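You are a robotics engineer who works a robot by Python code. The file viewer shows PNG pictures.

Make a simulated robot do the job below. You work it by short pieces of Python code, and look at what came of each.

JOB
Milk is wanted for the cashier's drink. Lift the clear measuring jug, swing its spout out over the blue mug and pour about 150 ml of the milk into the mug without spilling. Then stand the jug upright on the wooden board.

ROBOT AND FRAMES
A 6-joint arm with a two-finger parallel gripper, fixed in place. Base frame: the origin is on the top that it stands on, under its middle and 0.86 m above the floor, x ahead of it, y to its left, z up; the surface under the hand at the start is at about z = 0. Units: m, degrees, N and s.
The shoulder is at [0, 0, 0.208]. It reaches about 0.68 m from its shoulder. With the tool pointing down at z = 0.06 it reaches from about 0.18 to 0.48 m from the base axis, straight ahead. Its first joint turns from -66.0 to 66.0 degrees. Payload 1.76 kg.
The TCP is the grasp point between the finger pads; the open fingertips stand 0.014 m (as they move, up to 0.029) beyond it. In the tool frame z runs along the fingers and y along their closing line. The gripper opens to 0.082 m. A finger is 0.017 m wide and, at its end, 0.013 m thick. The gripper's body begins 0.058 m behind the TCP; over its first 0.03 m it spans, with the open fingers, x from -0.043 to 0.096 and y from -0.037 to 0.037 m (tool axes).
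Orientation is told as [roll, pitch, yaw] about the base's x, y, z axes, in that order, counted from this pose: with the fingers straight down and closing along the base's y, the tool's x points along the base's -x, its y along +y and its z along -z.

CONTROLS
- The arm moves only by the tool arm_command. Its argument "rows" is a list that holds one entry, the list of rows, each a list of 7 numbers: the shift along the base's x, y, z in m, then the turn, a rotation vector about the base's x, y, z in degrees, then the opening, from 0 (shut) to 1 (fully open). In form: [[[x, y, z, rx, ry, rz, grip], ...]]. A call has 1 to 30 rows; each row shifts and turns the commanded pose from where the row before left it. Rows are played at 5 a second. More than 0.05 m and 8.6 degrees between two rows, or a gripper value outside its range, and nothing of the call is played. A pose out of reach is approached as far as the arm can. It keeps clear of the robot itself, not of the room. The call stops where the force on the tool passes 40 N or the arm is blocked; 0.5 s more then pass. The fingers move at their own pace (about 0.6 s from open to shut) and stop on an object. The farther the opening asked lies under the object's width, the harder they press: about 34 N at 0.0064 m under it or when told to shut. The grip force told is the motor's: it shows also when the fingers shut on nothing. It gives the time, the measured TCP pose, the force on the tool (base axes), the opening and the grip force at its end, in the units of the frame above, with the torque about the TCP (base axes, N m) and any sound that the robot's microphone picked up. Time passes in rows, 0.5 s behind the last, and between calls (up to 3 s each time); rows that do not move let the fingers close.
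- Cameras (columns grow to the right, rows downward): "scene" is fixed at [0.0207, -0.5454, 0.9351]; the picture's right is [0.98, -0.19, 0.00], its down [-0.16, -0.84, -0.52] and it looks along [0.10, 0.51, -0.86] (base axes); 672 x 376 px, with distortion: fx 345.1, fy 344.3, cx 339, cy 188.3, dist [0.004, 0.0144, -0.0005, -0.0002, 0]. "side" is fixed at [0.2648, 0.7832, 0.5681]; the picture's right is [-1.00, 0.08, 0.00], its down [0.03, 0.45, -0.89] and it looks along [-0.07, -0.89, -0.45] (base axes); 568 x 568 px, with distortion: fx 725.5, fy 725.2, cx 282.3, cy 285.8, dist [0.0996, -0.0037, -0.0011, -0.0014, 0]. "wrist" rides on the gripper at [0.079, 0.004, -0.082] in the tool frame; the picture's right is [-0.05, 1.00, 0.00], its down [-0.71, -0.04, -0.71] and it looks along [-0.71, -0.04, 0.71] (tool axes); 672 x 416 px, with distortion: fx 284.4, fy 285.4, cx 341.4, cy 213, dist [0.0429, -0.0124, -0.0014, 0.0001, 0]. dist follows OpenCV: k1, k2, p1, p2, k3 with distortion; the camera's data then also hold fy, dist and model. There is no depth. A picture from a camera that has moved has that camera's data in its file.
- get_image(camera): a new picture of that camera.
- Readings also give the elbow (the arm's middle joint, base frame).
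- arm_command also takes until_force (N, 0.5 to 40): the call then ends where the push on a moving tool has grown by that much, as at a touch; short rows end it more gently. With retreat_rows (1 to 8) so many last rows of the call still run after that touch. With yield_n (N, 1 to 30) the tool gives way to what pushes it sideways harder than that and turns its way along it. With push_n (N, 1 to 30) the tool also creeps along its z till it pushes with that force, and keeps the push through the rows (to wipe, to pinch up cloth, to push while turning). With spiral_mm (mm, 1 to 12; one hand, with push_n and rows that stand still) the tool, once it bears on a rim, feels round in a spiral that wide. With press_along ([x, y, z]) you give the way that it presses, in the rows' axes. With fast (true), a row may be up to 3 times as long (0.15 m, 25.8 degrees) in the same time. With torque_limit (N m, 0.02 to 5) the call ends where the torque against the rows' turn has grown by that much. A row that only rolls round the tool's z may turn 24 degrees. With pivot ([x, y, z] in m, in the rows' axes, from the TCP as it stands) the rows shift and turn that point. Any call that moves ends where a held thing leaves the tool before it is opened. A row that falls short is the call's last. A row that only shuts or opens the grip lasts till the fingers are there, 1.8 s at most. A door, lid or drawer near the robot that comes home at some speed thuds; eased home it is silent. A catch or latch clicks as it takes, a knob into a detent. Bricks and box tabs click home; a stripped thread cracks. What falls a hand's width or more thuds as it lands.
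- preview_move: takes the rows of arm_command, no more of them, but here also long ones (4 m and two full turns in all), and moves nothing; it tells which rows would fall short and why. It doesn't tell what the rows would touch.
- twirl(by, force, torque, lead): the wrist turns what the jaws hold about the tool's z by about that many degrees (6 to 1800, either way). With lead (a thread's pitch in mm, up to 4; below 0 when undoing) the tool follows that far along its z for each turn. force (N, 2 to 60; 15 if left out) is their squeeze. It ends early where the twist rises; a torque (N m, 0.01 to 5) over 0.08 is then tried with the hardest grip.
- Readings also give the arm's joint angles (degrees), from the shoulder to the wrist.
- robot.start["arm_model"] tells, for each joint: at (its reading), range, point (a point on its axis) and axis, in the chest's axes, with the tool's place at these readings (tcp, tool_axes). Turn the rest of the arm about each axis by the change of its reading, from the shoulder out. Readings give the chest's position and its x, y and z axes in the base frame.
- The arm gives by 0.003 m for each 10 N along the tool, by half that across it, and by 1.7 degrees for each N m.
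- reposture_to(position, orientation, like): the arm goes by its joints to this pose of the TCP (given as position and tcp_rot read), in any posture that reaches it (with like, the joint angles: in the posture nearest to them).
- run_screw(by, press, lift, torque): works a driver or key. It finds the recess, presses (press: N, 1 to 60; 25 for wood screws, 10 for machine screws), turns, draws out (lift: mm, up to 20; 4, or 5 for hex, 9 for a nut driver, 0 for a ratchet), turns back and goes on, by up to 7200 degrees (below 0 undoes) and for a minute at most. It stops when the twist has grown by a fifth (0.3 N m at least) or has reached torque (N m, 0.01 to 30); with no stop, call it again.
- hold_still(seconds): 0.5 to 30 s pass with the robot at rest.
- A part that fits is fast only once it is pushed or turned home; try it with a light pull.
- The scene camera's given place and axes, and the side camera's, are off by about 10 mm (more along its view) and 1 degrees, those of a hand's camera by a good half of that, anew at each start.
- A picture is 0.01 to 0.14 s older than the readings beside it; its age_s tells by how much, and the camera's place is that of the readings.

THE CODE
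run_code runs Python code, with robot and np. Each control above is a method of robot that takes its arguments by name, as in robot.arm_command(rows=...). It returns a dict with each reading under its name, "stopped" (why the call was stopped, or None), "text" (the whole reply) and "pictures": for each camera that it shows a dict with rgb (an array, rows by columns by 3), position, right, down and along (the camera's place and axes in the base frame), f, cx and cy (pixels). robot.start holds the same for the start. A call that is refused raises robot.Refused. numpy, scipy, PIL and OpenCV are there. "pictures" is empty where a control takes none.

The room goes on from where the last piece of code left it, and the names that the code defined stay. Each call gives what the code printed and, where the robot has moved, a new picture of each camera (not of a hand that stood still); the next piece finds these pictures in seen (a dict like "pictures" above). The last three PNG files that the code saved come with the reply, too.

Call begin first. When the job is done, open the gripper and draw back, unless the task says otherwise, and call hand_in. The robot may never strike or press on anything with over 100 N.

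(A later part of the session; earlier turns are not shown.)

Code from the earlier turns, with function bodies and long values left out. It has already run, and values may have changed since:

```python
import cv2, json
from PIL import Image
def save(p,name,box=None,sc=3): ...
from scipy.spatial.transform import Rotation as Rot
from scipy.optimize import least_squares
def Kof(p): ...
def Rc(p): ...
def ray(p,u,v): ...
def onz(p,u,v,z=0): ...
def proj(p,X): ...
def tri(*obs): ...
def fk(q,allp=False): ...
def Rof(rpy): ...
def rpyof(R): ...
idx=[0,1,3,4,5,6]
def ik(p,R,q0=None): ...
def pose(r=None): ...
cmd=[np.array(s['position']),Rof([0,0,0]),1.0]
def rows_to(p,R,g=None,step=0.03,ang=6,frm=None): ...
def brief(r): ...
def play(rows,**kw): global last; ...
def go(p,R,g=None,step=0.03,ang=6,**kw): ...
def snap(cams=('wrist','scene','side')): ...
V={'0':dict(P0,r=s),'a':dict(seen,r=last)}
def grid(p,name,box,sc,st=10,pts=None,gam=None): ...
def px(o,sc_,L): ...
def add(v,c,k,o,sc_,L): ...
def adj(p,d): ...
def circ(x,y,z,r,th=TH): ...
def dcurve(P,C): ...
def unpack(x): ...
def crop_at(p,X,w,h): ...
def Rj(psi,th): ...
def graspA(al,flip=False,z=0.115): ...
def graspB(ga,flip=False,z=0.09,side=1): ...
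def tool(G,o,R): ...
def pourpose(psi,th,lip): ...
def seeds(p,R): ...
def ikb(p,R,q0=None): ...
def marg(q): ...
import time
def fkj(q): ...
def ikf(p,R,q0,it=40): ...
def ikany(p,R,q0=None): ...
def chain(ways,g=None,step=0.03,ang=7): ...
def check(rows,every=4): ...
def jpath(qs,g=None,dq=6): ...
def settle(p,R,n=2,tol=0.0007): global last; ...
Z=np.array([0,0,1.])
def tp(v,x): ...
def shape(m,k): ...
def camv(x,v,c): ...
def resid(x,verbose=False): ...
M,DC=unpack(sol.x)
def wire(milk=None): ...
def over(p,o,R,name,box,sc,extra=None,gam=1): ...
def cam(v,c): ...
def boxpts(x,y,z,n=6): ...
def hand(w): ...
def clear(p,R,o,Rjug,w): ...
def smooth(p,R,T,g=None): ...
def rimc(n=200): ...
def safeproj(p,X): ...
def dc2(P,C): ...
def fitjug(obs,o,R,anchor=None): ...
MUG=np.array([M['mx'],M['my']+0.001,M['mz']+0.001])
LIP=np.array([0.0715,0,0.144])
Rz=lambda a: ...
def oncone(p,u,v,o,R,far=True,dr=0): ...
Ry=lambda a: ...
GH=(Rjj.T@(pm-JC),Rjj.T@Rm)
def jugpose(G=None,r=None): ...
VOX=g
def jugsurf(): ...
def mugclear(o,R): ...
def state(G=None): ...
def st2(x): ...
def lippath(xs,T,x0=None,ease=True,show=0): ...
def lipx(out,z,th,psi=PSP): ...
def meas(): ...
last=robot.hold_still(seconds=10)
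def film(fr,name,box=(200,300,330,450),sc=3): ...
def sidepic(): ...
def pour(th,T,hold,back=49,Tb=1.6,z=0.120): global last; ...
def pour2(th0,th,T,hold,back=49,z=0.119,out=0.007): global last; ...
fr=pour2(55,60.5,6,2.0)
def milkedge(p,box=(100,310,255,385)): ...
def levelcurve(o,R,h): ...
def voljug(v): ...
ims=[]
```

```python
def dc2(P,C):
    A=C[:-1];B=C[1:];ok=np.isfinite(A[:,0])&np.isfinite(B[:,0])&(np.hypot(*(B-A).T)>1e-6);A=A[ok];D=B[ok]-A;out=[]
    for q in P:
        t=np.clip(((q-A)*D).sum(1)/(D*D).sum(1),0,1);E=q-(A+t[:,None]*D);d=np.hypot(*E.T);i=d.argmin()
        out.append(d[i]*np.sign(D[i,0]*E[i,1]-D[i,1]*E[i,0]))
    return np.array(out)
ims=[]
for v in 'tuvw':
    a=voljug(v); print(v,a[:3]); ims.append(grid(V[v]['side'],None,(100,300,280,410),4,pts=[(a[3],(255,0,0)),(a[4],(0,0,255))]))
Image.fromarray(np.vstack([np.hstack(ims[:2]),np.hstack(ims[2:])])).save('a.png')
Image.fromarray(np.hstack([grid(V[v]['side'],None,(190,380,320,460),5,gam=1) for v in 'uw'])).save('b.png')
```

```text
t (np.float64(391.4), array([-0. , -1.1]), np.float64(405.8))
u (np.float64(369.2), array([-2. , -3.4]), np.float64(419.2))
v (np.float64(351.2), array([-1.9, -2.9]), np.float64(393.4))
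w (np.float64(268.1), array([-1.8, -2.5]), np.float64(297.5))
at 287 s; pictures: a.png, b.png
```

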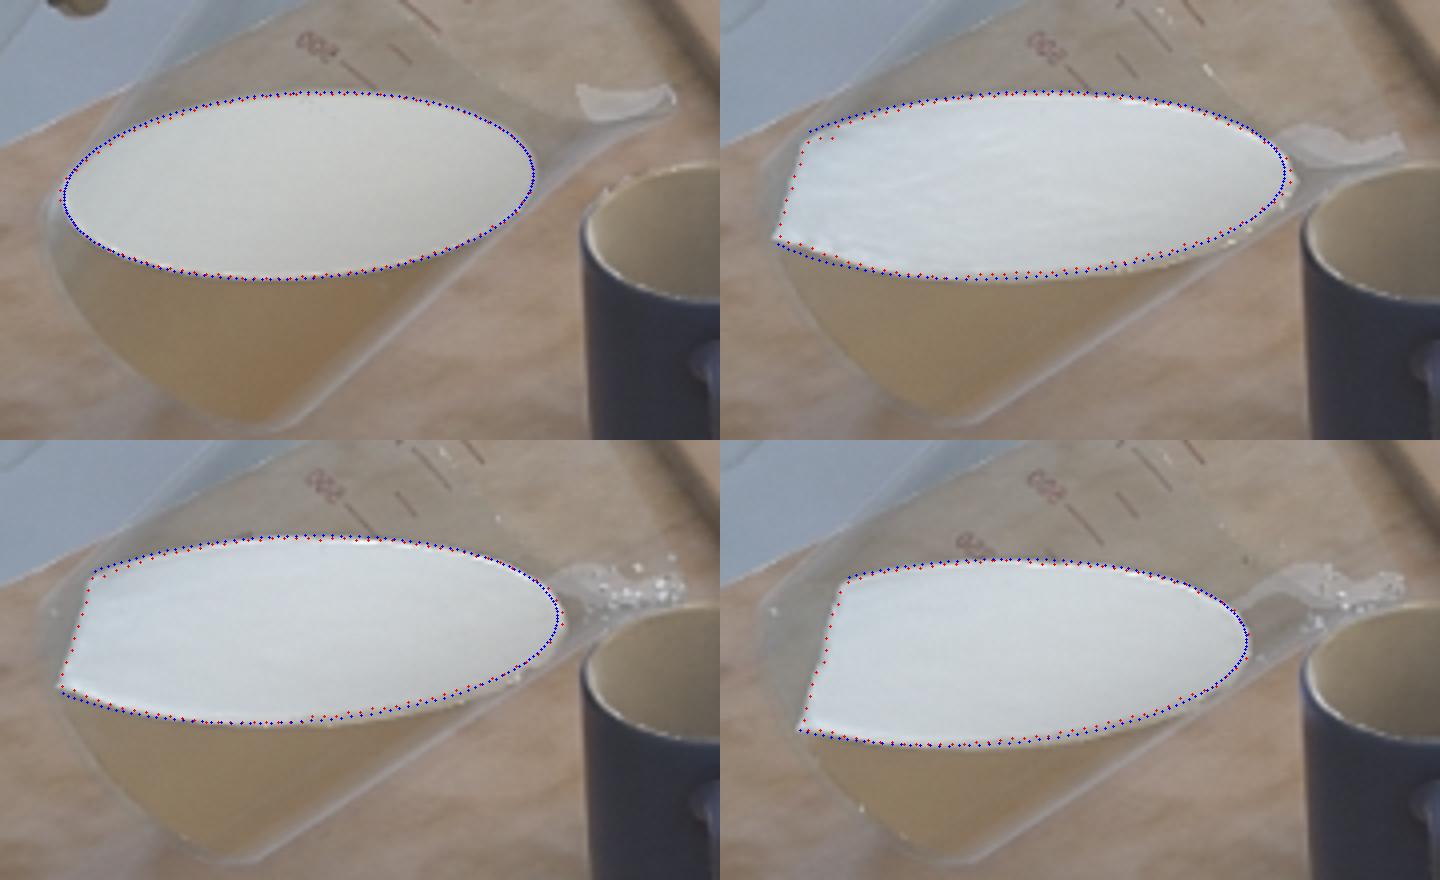

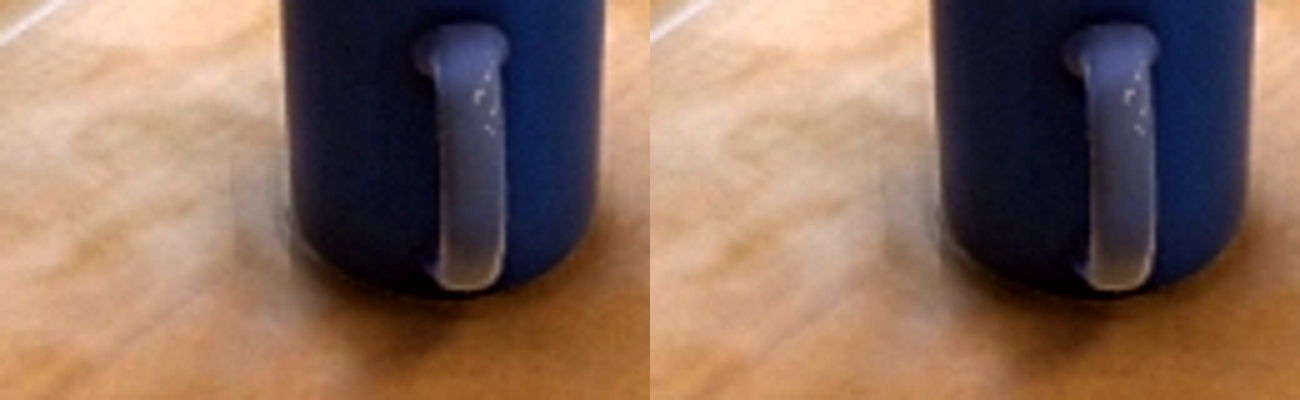

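```python
play(lippath([lipx(0.0065,0.120,56.5)],3))
fr=pour2(59.5,62.1,4,2.0,z=0.117,out=0.005); film(fr,'a.png'); V['x']=snap()
print(voljug('x')[:3])
grid(V['x']['scene'],'b.png',(340,130,420,200),10);
```

```text
t 290.5 p [0.3661, 0.0465, 0.2298] rot [60.7, 21.6, -59.5] F [-1.4, 0.3, -5.4] M [-0.04, -0.16, 0.05] w 0.0097 27.5 q [26.6, 6.3, 0.0, 120.8, -57.4, 9.8, 79.5] stop None
t 295.1 p [0.3542, 0.046, 0.2407] rot [65.6, 18.6, -57.8] F [-1.3, 0.4, -4.3] M [-0.06, -0.07, 0.03] w 0.0097 28.1 q [29.1, 2.4, 0.0, 126.2, -60.1, 6.2, 74.3] stop None
   lip-mug [ 6.2 -0.1 21.6] ypr [177.31  62.03  -0.73] clear (15, 43, 68)
   hold 1.2 [0.0, -0.02, -4.07] [-0.09, -0.06, -0.01]
   hold 2.4 [0.12, 0.07, -4.24] [-0.05, -0.06, -0.01]
   lip-mug [ 6.2 -0.1 21.6] ypr [177.31  62.03  -0.73] clear (15, 43, 68)
t 301.3 p [0.3795, 0.045, 0.2136] rot [53.7, 25.7, -62.0] F [-0.6, 0.2, -4.2] M [-0.05, -0.14, -0.02] w 0.0097 27.8 q [24.4, 12.0, 0.0, 113.5, -55.6, 15.6, 86.4] stop None
[0.04, 0.02, -4.08] [0.01, -0.16, 0.01]
   lip-mug [ 7.2 -0.9 26. ] ypr [177.71  49.06  -0.68] clear (10, 44, 43)
(np.float64(250.3), array([-1.6, -1.1]), np.float64(257.3))
at 331 s; pictures: scene, wrist, side, a.png, b.png
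```

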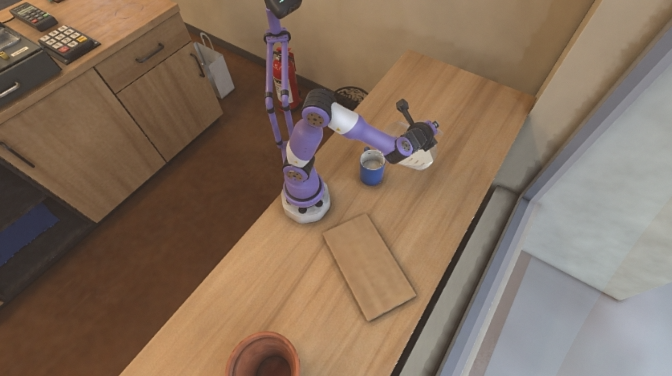

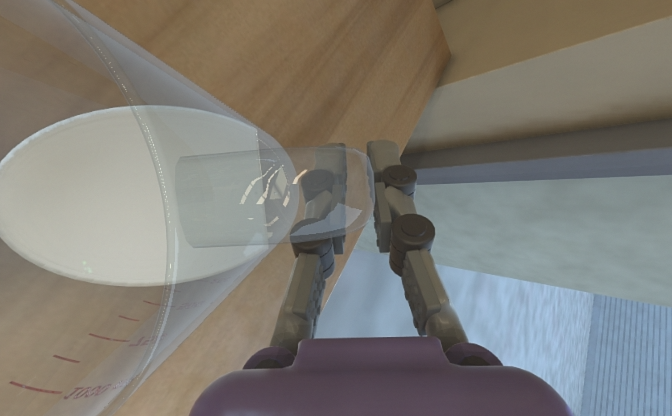

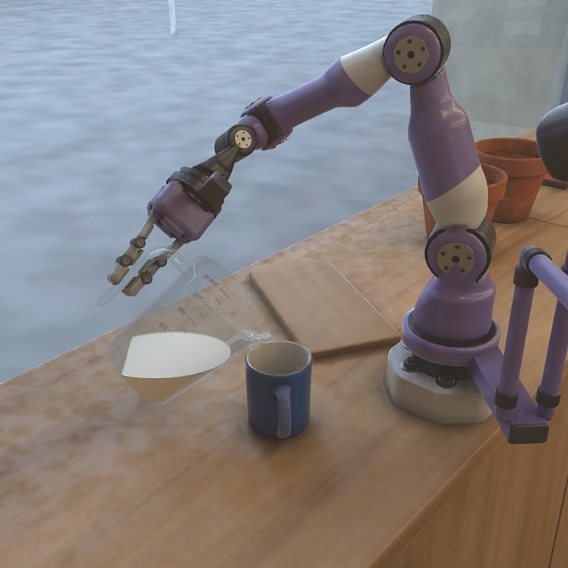

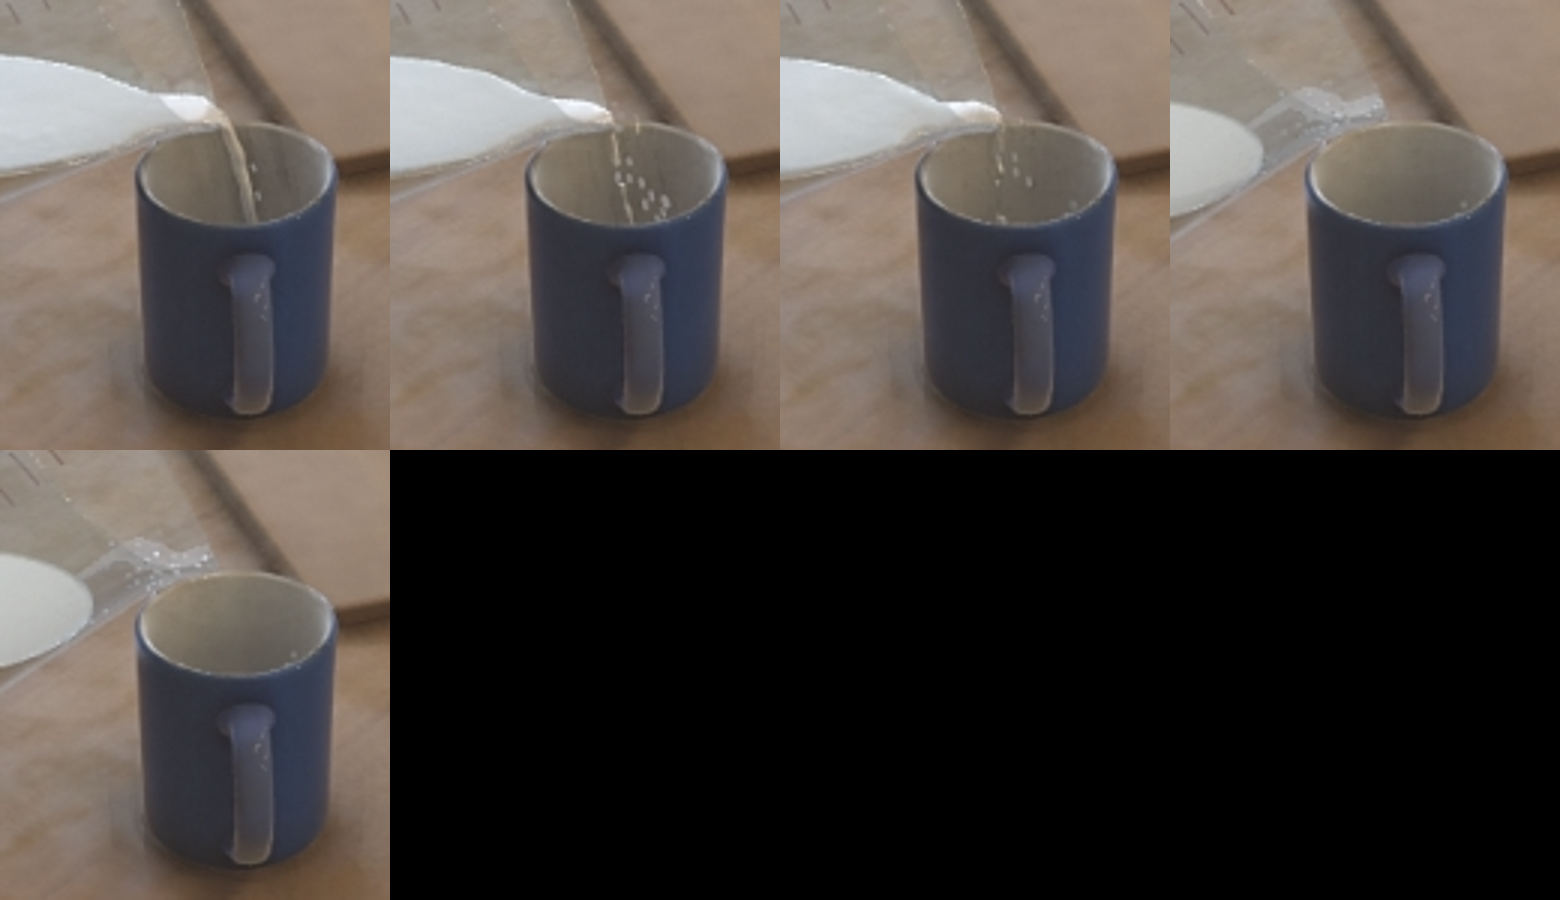

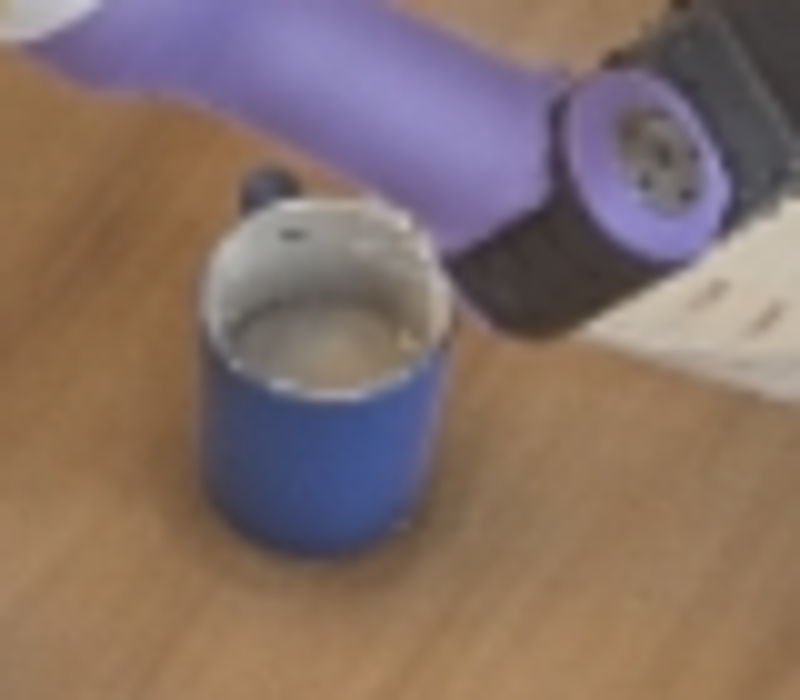

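```python
play(lippath([lipx(0.010,0.142,40),lipx(0.020,0.168,24,175)],5))
play(lippath([np.r_[0.268,0.095,0.190,167,8,0],np.r_[0.275,0.12,0.19,163,0,0]],5))
last=robot.hold_still(seconds=3); last=robot.hold_still(seconds=15); print(last['mean force']); V['y']=snap()
oj,Rjj=jugpose(); print(oj,Rot.from_matrix(Rjj).as_euler('ZYX',degrees=True))
over(cam('y','side'),oj,Rjj,'a.png',(60,270,260,490),6)
b1,b2,b3=[np.array([M[k+'x'],M[k+'y']]) for k in('b1','b2','b3')]; BC=(b1+b3)/2; BU=(b2-b1)/np.linalg.norm(b2-b1); print(BC,BU,np.linalg.norm(b2-b1),np.linalg.norm(b3-b2))
for t in (-0.06,-0.03,0,0.03,0.06):
    o=[]
    for psi in range(170,291,15):
        q,e=ikany(*tool(GH,np.r_[BC+BU*t,0.012],Rj(psi,0)),np.array([35,20,0,110,0,75,0.]))
        if e<1 and marg(q)>0: o.append((psi,q[idx].round(0).astype(int).tolist()))
    print(t,o)
```

```text
t 336.5 p [0.4169, 0.0334, 0.188] rot [26.9, 35.6, -78.7] F [-0.5, 0.9, -3.4] M [-0.08, -0.26, 0.0] w 0.0097 27.2 q [20.5, 31.5, 0.0, 81.1, -60.7, 38.8, 118.5] stop None
t 342.3 p [0.4354, 0.0674, 0.1362] rot [-3.0, 38.4, -108.9] F [-0.3, -0.2, -3.6] M [-0.12, -0.29, 0.01] w 0.0097 28.5 q [13.7, 50.0, 0.0, 59.5, -67.1, 47.5, 154.3] stop None
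[-0.01, 0.02, -4.12]
[0.3442 0.0986 0.0466] [163.       0.007   -0.1999]
[ 0.1397 -0.2325] [ 0.2609 -0.9654] 0.27643617701670076 0.14719859734203938
-0.06 [(215, [46, 42, 86, -82, 86, 90]), (230, [35, 29, 103, -22, 86, 27]), (245, [24, 23, 111, 10, 84, -8]), (260, [15, 19, 119, 26, 79, -29]), (275, [8, 13, 129, 34, 73, -41]), (290, [1, 6, 139, 38, 66, -51])]
-0.03 [(185, [45, 53, 64, 77, 112, -42]), (200, [39, 50, 70, 74, 108, -47]), (215, [33, 46, 77, 75, 102, -55]), (230, [37, 33, 95, -14, 90, 18]), (245, [26, 29, 104, 27, 85, -26]), (260, [19, 23, 113, 38, 79, -43]), (275, [13, 17, 124, 42, 71, -53]), (290, [8, 10, 135, 44, 63, -61])]
0 [(185, [48, 58, 53, 60, 114, -26]), (200, [43, 53, 62, 55, 108, -30]), (215, [38, 47, 72, 49, 102, -33]), (230, [44, 41, 83, -47, 96, 45]), (245, [26, 38, 91, 63, 88, -62]), (260, [22, 29, 105, 51, 79, -58]), (275, [17, 22, 118, 49, 69, -63]), (290, [14, 14, 130, 48, 60, -70])]
0.03 [(200, [46, 59, 50, 37, 112, -14]), (215, [42, 51, 64, 25, 104, -13]), (230, [44, 45, 75, -28, 99, 26]), (245, [44, 47, 77, -80, 104, 66]), (260, [24, 36, 95, 67, 78, -77]), (275, [22, 27, 111, 55, 68, -74]), (290, [20, 18, 124, 51, 58, -78])]
0.06 [(215, [46, 59, 49, 11, 111, -2]), (230, [45, 51, 64, -21, 104, 18]), (245, [46, 50, 70, -65, 106, 49]), (275, [25, 32, 102, 62, 67, -84]), (290, [24, 23, 117, 54, 56, -85])]
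at 360 s; pictures: scene, wrist, side, a.png
```

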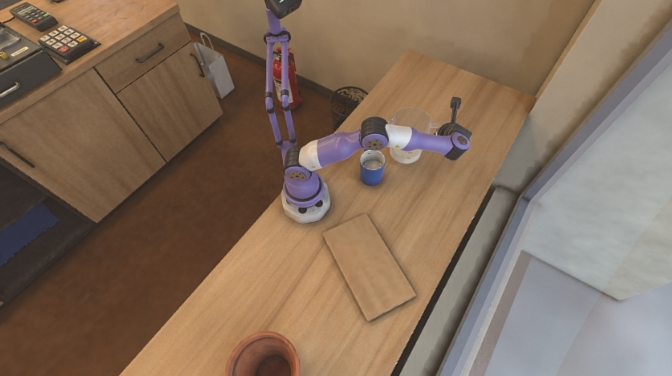

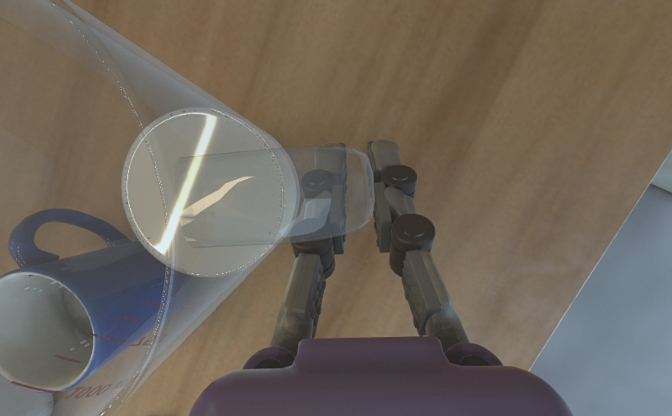

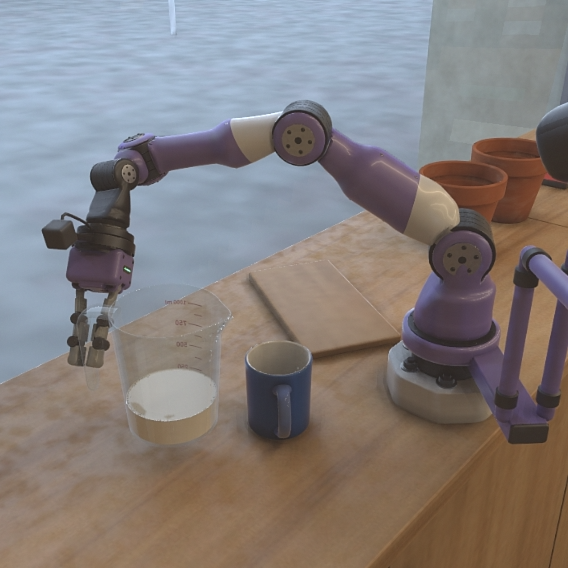

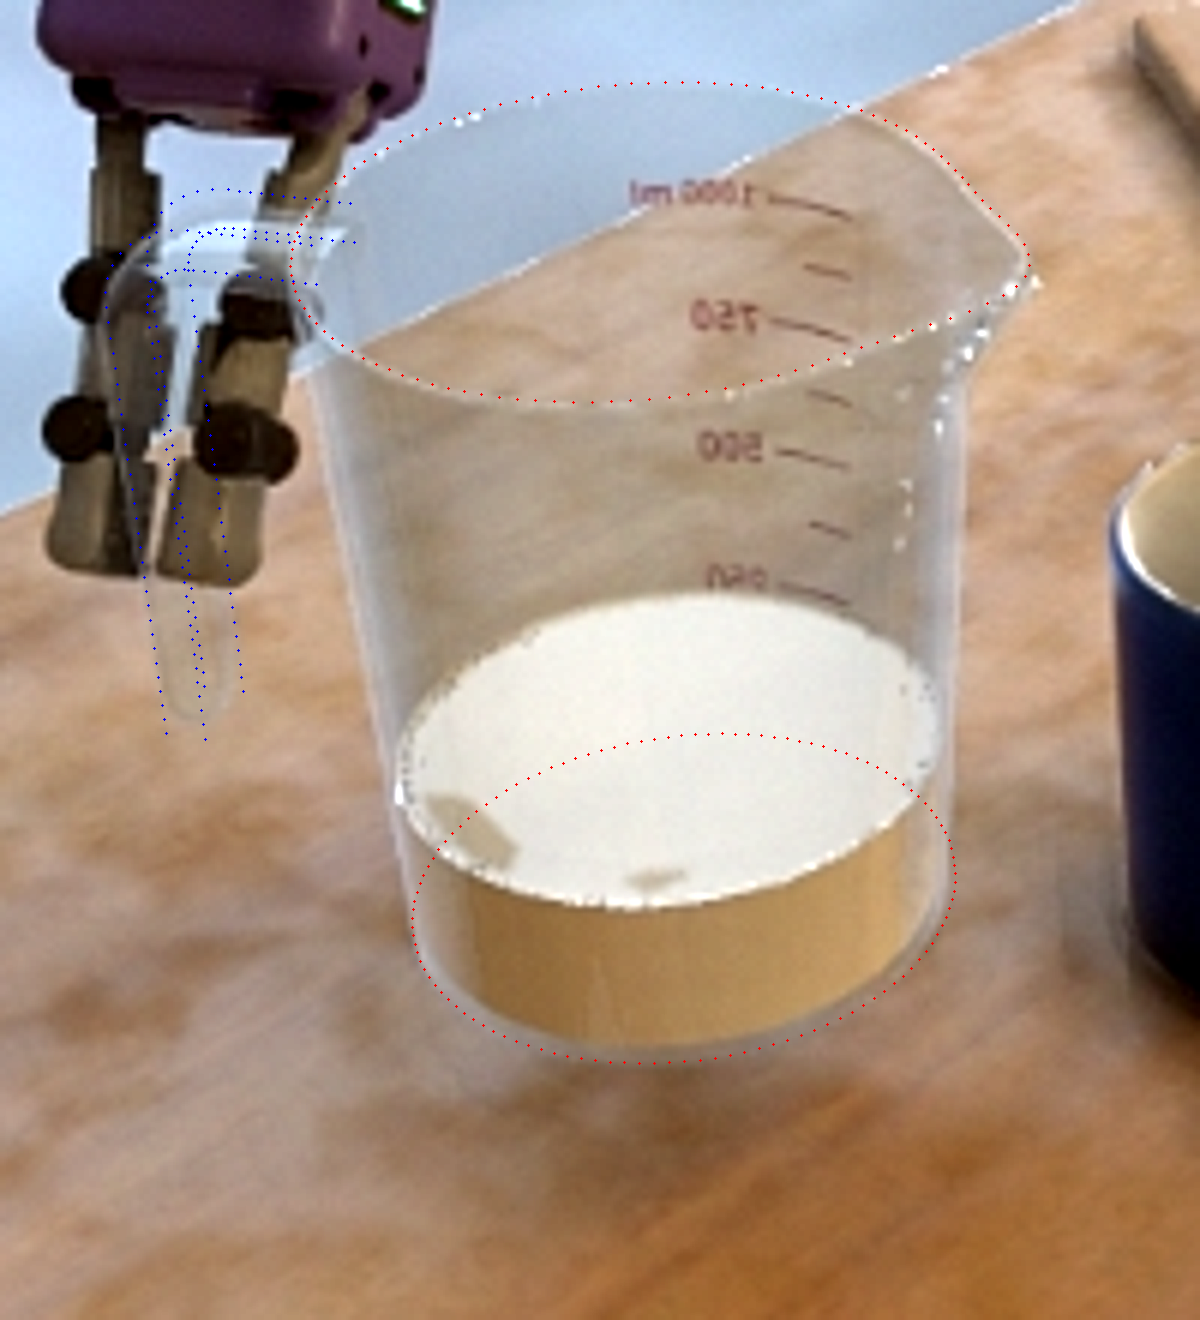

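```python
qs=np.array(last['joint angles'],float); qs=ikf(cmd[0],cmd[1],qs)[0]
PSB=268; OB=np.r_[BC+BU*(-0.015),0.045]
qg,e=ikany(*tool(GH,OB,Rj(PSB,0)),np.array([20,20,0,110,40,75,-50.])); print(qs,qg,e)
JSs=np.r_[circ(0,0,0,0.051,np.linspace(0,2*np.pi,12,endpoint=False)),circ(0,0,0.07,0.055,np.linspace(0,2*np.pi,12,endpoint=False)),rimc(13)[:-1],[[-0.095,0,0.03],[-0.11,0,0.07]]]
def jq(q):
    p,R,_,P=fkj(q); Rg_=R@GH[1].T; return p-Rg_@GH[0],Rg_,p,R,P
def segd(X,a,b):
    d=b-a;t=np.clip((X-a)@d/(d@d),0,1);return np.linalg.norm(X-(a+t[:,None]*d),axis=1)
def costs(q):
    o,R,p,Rt,P=jq(q); X=o+JSs@R.T
    dm=np.hypot(np.maximum(np.hypot(X[:,0]-MUG[0],X[:,1]-MUG[1])-0.04,0),np.maximum(X[:,2]-0.097,0)).min()
    db=(np.hypot(X[:,0],X[:,1])-0.08).min(); da=min(segd(X,P[1],P[2]).min(),segd(X,P[2],P[3]).min())-0.04
    return R[2,0],R[2,1],dm,db,da,X[:,2].min(),o
N=14
def full(x): 
    Q=np.zeros((N+2,7)); Q[0]=qs;Q[-1]=qg;Q[1:-1][:,idx]=x.reshape(N,6); return Q
def fres(x):
    Q=full(x); out=[np.diff(Q[:,idx],2,axis=0).ravel()*0.5,np.diff(Q[:,idx],axis=0).ravel()*0.1]; O=[]
    for q in Q:
        a,b,dm,db,da,zl,o=costs(q); O.append(o)
        out.append([a*40,b*40,max(0.035-dm,0)*1500,max(0.05-db,0)*1000,max(0.05-da,0)*1000,max(0.042-zl,0)*1500,max(q[5]-76,0)*2,max(abs(q[4])-72,0),max(q[3]-138,0)])
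    out.append(np.diff(np.array(O),2,axis=0).ravel()*150)
    return np.concatenate(out)
x0=np.array([qs+(qg-qs)*(i+1)/(N+1) for i in range(N)])[:,idx].ravel()
t0=time.time(); so=least_squares(fres,x0,max_nfev=60); QP=full(so.x); print(time.time()-t0)
for q in QP:
    a,b,dm,db,da,zl,o=costs(q); print(q[idx].round(0),o.round(3),Rot.from_matrix(jq(q)[1]).as_euler('ZYX',degrees=True).round(0),np.round([dm,db,da,zl],3))
```

```text
[ 13.5162  49.2913   0.      60.9229 -65.8697  47.222  153.2273] [ 15.3616  20.643    0.     111.3456  64.4558  78.9407 -73.0762] 0.0034088841183020223
23.861779928207397
[ 14.  49.  61. -66.  47. 153.] [0.343 0.099 0.046] [163.  -0.   0.] [0.04  0.218 0.128 0.046]
[ 23.  48.  64. -67.  47. 151.] [0.344 0.04  0.046] [156.   0.  -0.] [0.035 0.206 0.127 0.046]
[ 32.  46.  67. -68.  48. 147.] [ 0.329 -0.011  0.046] [151.   0.  -0.] [0.035 0.186 0.125 0.046]
[ 40.  43.  73. -70.  50. 142.] [ 0.296 -0.047  0.046] [151.  -0.  -0.] [0.035 0.153 0.121 0.045]
[ 45.  40.  79. -73.  54. 135.] [ 0.251 -0.073  0.045] [155.  -0.   1.] [0.04  0.112 0.115 0.044]
[ 48.  35.  85. -73.  61. 124.] [ 0.205 -0.097  0.045] [165.   1.   4.] [0.055 0.072 0.092 0.042]
[ 47.  29.  91. -70.  69. 107.] [ 0.169 -0.125  0.049] [-179.    2.    8.] [0.087 0.054 0.084 0.041]
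[ 45.  23.  98. -58.  76.  84.] [ 0.148 -0.157  0.052] [-163.    2.   13.] [0.12  0.048 0.086 0.041]
[ 42.  15. 106. -36.  78.  55.] [ 0.134 -0.179  0.055] [-152.    1.   16.] [0.128 0.049 0.091 0.041]
[ 37.   8. 115. -10.  79.  24.] [ 0.117 -0.192  0.055] [-139.   -1.   16.] [0.124 0.049 0.093 0.041]
[ 29.   4. 122.  14.  78.  -6.] [ 0.097 -0.198  0.053] [-125.   -4.   13.] [0.127 0.05  0.093 0.041]
[ 23.   4. 127.  33.  77. -31.] [ 0.084 -0.201  0.049] [-110.   -4.    8.] [0.14  0.06  0.103 0.041]
[ 18.   7. 128.  45.  76. -50.] [ 0.085 -0.204  0.045] [-98.  -2.   2.] [0.152 0.054 0.116 0.042]
[ 16.  11. 125.  53.  76. -62.] [ 0.097 -0.21   0.044] [-92.  -1.  -0.] [0.156 0.061 0.131 0.043]
[ 15.  16. 119.  59.  76. -69.] [ 0.115 -0.216  0.044] [-90.  -0.  -1.] [0.152 0.077 0.136 0.043]
[ 15.  21. 111.  64.  79. -73.] [ 0.136 -0.218  0.045] [-92.  -0.   0.] [0.143 0.097 0.135 0.045]
at 360 s; pictures: none, as the robot has not moved
```

```python
from scipy.interpolate import CubicSpline
SP=CubicSpline(np.arange(len(QP)),QP)
def qrows(a,b,n=30,ease=True,frm=None):
    u=np.linspace(0,1,n+1); u=u*u*(3-2*u) if ease else u; f=list(frm or cmd); rows=[]
    for q in SP(a+(b-a)*u[1:]):
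        p,R,_,_=fkj(q); rows.append([*(p-f[0]),*Rot.from_matrix(R@f[1].T).as_rotvec(degrees=True),cmd[2]]); f=[p,R,cmd[2]]
    return rows
def pv(rows): return robot.preview_move(rows=[[[float(x) for x in r_] for r_ in rows]])['text']
t=pv(qrows(0,15,30,False)); print(t)
if t.startswith('every'):
    for a,b in ((0,3),(3,6)):
        play(qrows(a,b)); print('   plan',SP(b)[idx].round(0))
        if last['stopped']: break
```

```text
every row is in reach
t 367.0 p [0.3788, -0.0977, 0.1353] rot [-3.1, 38.6, -121.4] F [0.2, -0.7, -4.5] M [-0.21, -0.35, 0.01] w 0.0097 28.2 q [39.7, 44.0, 0.0, 71.4, -71.2, 50.0, 143.1] stop None
   plan [ 40.  43.  73. -70.  50. 142.]
t 373.1 p [0.2607, -0.1142, 0.1418] rot [0.2, 30.3, -89.9] F [0.3, -0.5, -4.5] M [-0.02, -0.34, -0.01] w 0.0097 27.7 q [47.6, 29.9, 0.0, 90.2, -72.2, 68.9, 109.2] stop None
   plan [ 47.  29.  91. -70.  69. 107.]
at 373 s; pictures: scene, wrist, side
```

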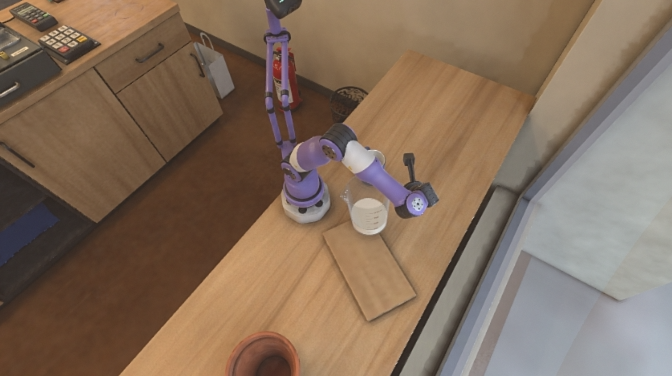

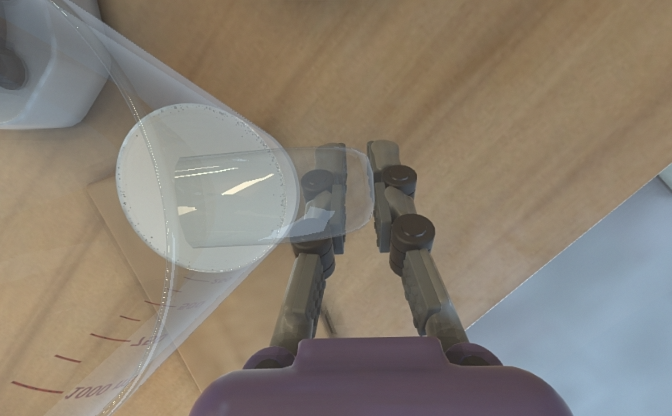

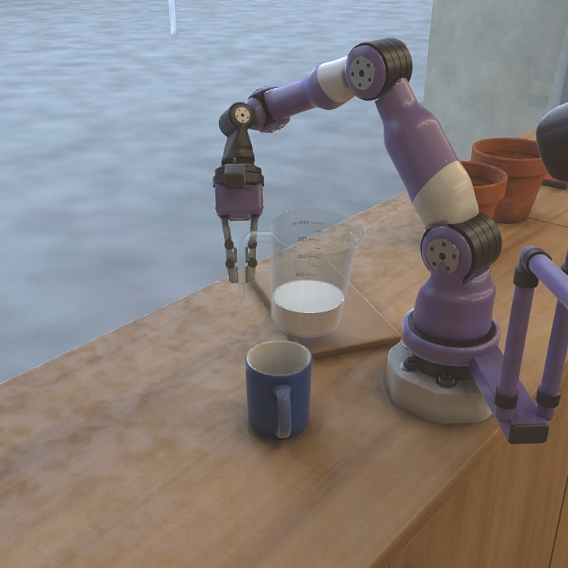

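```python
for a,b in ((6,8),(8,10),(10,12),(12,15)):
    play(qrows(a,b,25)); print('   plan',SP(b)[idx].round(0))
    if last['stopped'] or np.abs(np.array(last['joint angles'])-SP(b)).max()>15: break
last=robot.hold_still(seconds=2); V['z']=snap(); oj,Rjj=jugpose(); print(oj,Rot.from_matrix(Rjj).as_euler('ZYX',degrees=True),last['mean force'])
b4=b1+b3-b2; brd=np.array([np.r_[a_+(b_-a_)*t,0.012] for a_,b_ in((b1,b2),(b2,b3),(b3,b4),(b4,b1)) for t in np.linspace(0,1,30)])
over(cam('z','scene'),oj,Rjj,'a.png',(290,180,440,340),6,brd);over(cam('z','wrist'),oj,Rjj,'b.png',(0,0,672,416),2,brd);
```

```text
t 378.8 p [0.209, -0.1163, 0.1428] rot [-1.2, 23.0, -63.2] F [0.1, -0.4, -3.7] M [0.2, -0.31, 0.0] w 0.0097 27.7 q [42.6, 15.9, 0.0, 104.7, -38.7, 79.1, 57.2] stop None
   plan [ 42.  15. 106. -36.  78.  55.]
t 384.0 p [0.1402, -0.1056, 0.1349] rot [-6.7, 24.8, -38.2] F [-0.5, -0.7, -3.5] M [0.33, -0.23, 0.02] w 0.0097 27.5 q [29.4, 4.4, 0.0, 121.5, 15.1, 79.1, -6.9] stop None
   plan [ 29.   4. 122.  14.  78.  -6.]
t 389.1 p [0.0988, -0.1065, 0.1307] rot [-5.7, 36.0, -12.0] F [-0.4, 1.3, -4.6] M [0.36, -0.1, 0.02] w 0.0097 27.8 q [18.5, 7.4, 0.0, 127.1, 46.7, 76.7, -51.2] stop None
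   plan [ 18.   7. 128.  45.  76. -50.]
t 394.2 p [0.1406, -0.1234, 0.1355] rot [-3.3, 38.3, -4.2] F [-0.3, -0.8, -3.7] M [0.36, -0.04, 0.0] w 0.0097 27.2 q [15.4, 21.2, 0.0, 110.6, 66.5, 79.0, -75.1] stop None
   plan [ 15.  21. 111.  64.  79. -73.]
[ 0.1335 -0.2198  0.0461] [-92.1755  -0.146   -0.3054] [0.11, 0.06, -3.93]
at 396 s; pictures: scene, wrist, side, a.png, b.png
```

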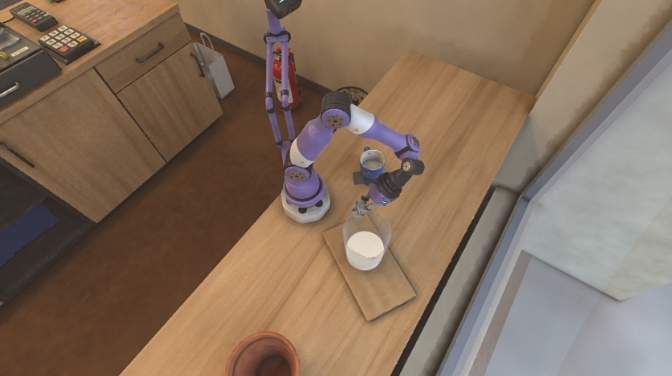

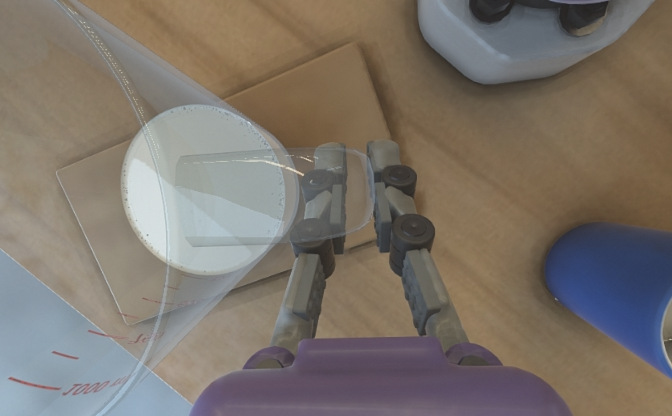

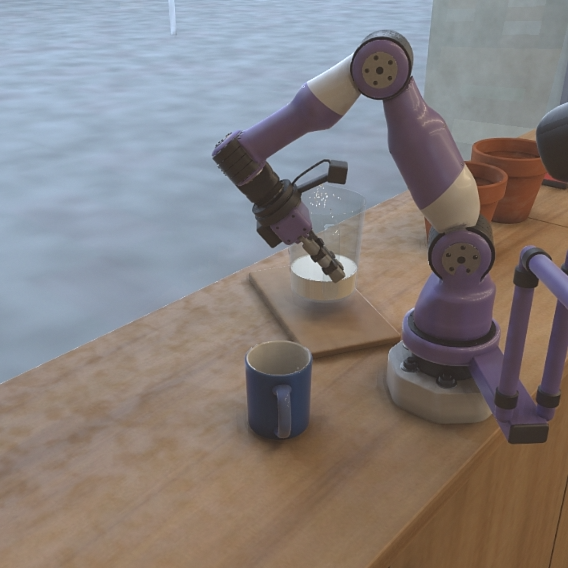

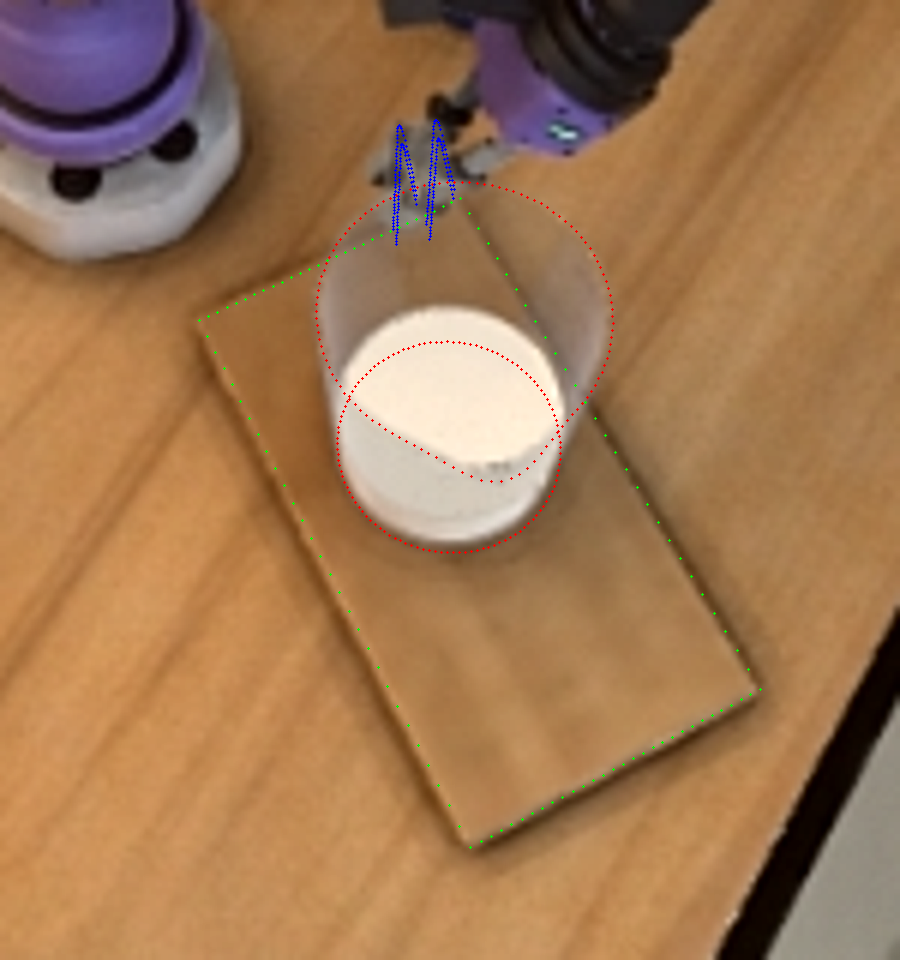

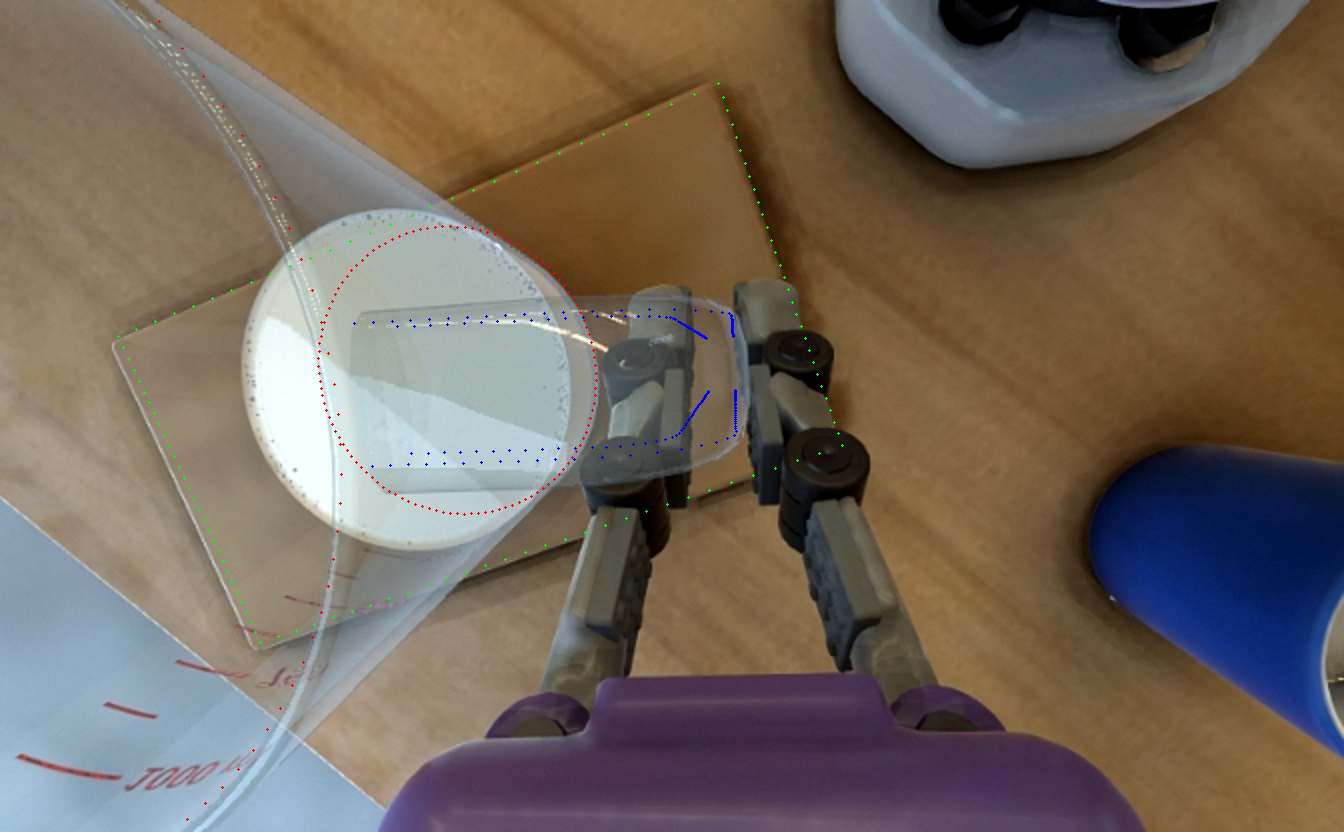

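```python
OBf=np.r_[BC+BU*(-0.012)+np.array([0.003,0.001]),0.012]
for psi in (268,278,288):
    p,R=tool(GH,OBf,Rj(psi,0)); q=np.array(last['joint angles']); o=[]
    for b in (0,0.02,0.04,0.06,0.08,0.10):
        q,e=ikf(p-R[:,2]*b,R,q); o.append(q[idx].round(0).astype(int).tolist())
    print(psi,o)
```

```text
268 [[17, 24, 114, 46, 74, -56], [15, 25, 108, 58, 78, -66], [14, 29, 100, 78, 81, -86], [14, 39, 83, 119, 80, -127], [16, 46, 66, 145, 71, -157], [17, 52, 47, 157, 60, -171]]
278 [[14, 19, 122, 46, 69, -61], [12, 19, 117, 54, 72, -67], [10, 21, 111, 65, 76, -78], [9, 25, 104, 83, 78, -94], [8, 31, 92, 109, 78, -121], [10, 38, 76, 134, 72, -148]]
288 [[12, 14, 130, 46, 62, -66], [9, 13, 126, 52, 67, -70], [7, 14, 121, 60, 70, -77], [5, 16, 115, 70, 73, -87], [3, 19, 108, 85, 75, -101], [3, 24, 98, 105, 75, -120]]
at 396 s; pictures: none, as the robot has not moved
```

```python
Rb=Rj(287,-0.7)
x=np.r_[OBf+Z*0.012+Rb@LIP,287,-0.7,0]
rows=lippath([x],5); check(rows,8); t=pv(rows); print(t)
if t.startswith('every'):
    play(rows); last=robot.hold_still(seconds=1.5); oj,Rjj=jugpose(); print(oj,Rot.from_matrix(Rjj).as_euler('ZYX',degrees=True),last['mean force'])
    for i in range(10):
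        play(smooth(cmd[0]-Z*0.002,cmd[1],0.6)); last=robot.hold_still(seconds=1.2); print('   ',last['mean force'],last['moment'],jugpose()[0])
        if last['mean force'][2]>-0.8: break
```

```text
0 [ 0.142 -0.122  0.134] [ 15.  21. 111.  64.  79. -73.] 0.0
8 [ 0.133 -0.121  0.128] [ 14.  18. 117.  58.  75. -69.] 0.0
16 [ 0.12  -0.123  0.118] [ 12.  14. 125.  52.  68. -67.] 0.0
24 [ 0.114 -0.126  0.112] [ 11.  12. 129.  50.  65. -68.] 0.0
min margin 18.251646615873995
every row is in reach
t 401.3 p [0.1144, -0.1279, 0.1128] rot [-3.6, 38.2, 13.9] F [0.0, 0.2, -4.8] M [0.37, 0.06, 0.03] w 0.0097 27.7 q [11.3, 12.7, 0.0, 128.0, 50.3, 65.1, -68.2] stop None
[ 0.1398 -0.2216  0.0243] [-73.1073  -0.6369   0.1752] [0.05, 0.02, -4.01]
t 403.7 p [0.1133, -0.1288, 0.1093] rot [-3.8, 38.0, 14.4] F [0.5, -0.4, -4.4] M [0.35, 0.08, 0.03] w 0.0097 27.4 q [11.2, 12.5, 0.0, 128.6, 49.3, 64.5, -67.5] stop None
    [-0.01, 0.11, -4.0] [0.38, 0.09, 0.0] [ 0.1392 -0.2227  0.0209]
t 405.7 p [0.1139, -0.1279, 0.1081] rot [-3.8, 38.0, 14.5] F [0.7, 0.1, -4.6] M [0.36, 0.05, 0.02] w 0.0097 27.9 q [11.3, 12.8, 0.0, 128.7, 48.8, 64.2, -66.9] stop None
    [-0.01, 0.18, -4.09] [0.35, 0.08, 0.02] [ 0.1398 -0.2219  0.0197]
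t 407.7 p [0.1152, -0.1265, 0.1066] rot [-3.9, 38.1, 14.5] F [-1.1, 0.2, -4.2] M [0.4, 0.11, -0.01] w 0.0097 27.6 q [11.3, 13.1, 0.0, 128.8, 48.2, 63.9, -66.3] stop None
    [-0.05, -0.18, -4.01] [0.32, 0.1, -0.01] [ 0.141  -0.2205  0.0182]
t 409.5 p [0.1126, -0.1269, 0.1038] rot [-3.9, 38.1, 14.4] F [-0.1, 0.1, -3.8] M [0.37, 0.1, 0.0] w 0.0097 27.4 q [11.4, 13.2, 0.0, 129.1, 47.6, 63.6, -65.7] stop None
    [0.06, 0.09, -4.06] [0.35, 0.11, -0.02] [ 0.1401 -0.2206  0.0152]
t 411.5 p [0.1143, -0.1262, 0.1032] rot [-4.2, 38.1, 14.2] F [0.9, 1.5, 0.4] M [0.23, 0.0, 0.03] w 0.0097 27.2 q [11.1, 13.5, 0.0, 129.2, 47.3, 63.3, -64.9] stop None
    [0.39, 0.22, -0.32] [0.22, 0.01, 0.05] [ 0.1402 -0.2205  0.0151]
at 413 s; pictures: scene, wrist, side
```

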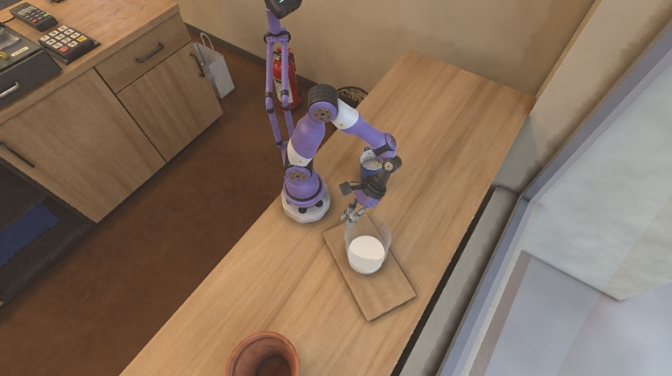

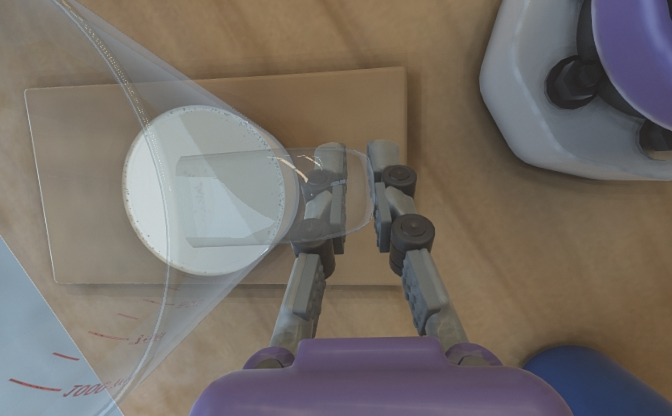

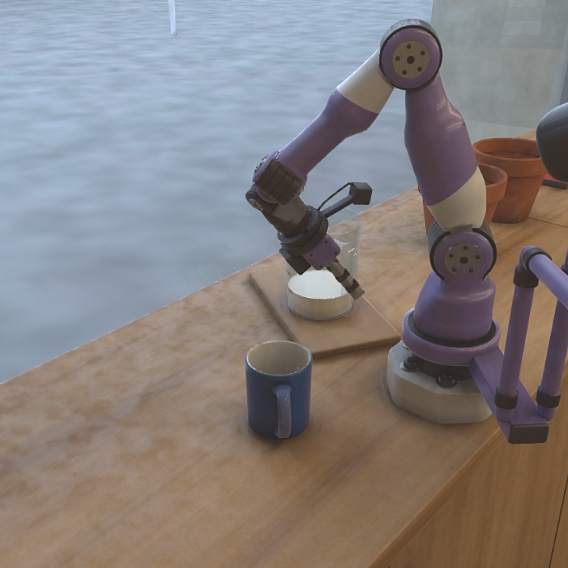

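```python
play(smooth(cmd[0]-Z*0.0005,Rot.from_rotvec(Rj(287,0)[:,1]*0.7,degrees=True).as_matrix()@cmd[1],0.6))
play([[0,0,0,0,0,0,g] for g in (0.06,0.11,0.16,0.22,0.32)])
last=robot.hold_still(seconds=1.5); print(last['mean force'],last['moment'])
rows=rows_to(cmd[0]-cmd[1][:,2]*0.06,cmd[1],step=0.008); t=pv(rows); print(t)
if t.startswith('every'): play(rows,until_force=3)
last=robot.hold_still(seconds=1.5); print(last['text'])
```

```text
t 413.4 p [0.1143, -0.1262, 0.1032] rot [-3.9, 38.2, 14.3] F [0.0, 0.0, 0.4] M [0.07, 0.03, -0.01] w 0.0097 27.8 q [11.2, 13.5, 0.0, 129.1, 47.3, 63.4, -65.1] stop None
t 416.0 p [0.1143, -0.1261, 0.1033] rot [-4.0, 38.4, 14.2] F [-0.1, -0.7, 1.1] M [0.03, 0.0, -0.01] w 0.0267 0.0 q [11.0, 13.7, 0.0, 129.0, 47.5, 63.5, -65.1] stop None
[-0.01, 0.29, 0.01] [-0.02, -0.03, 0.01]
every row is in reach
t 420.3 p [0.149, -0.1145, 0.149] rot [-2.9, 38.4, 14.9] F [-1.0, 0.7, -0.1] M [0.0, 0.02, 0.01] w 0.0267 0.0 q [5.1, 17.0, 0.0, 113.6, 73.0, 74.2, -88.6] stop None
clock: 421.8
position: [0.1488, -0.1147, 0.1487]
tcp_rot: [-2.9, 38.5, 15.0]
contact_force: [0.6, -0.5, -0.2]
mean force: [-0.15, 0.36, 0.1]
moment: [0.01, 0.03, -0.01]
gripper_width: 0.0267
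gripper_force: 0.1
joint angles: [5.2, 17.0, 0.0, 113.6, 72.9, 74.1, -88.5]
elbow: [0.0905, -0.0055, 0.4219]
chest position: [0.0004, 0.0002, 0.2092]
chest axes: [[1.0, 0.0, 0.0], [0.0, 1.0, 0.0], [0.0, 0.0, 1.0]]
at 422 s; pictures: scene, wrist, side
```

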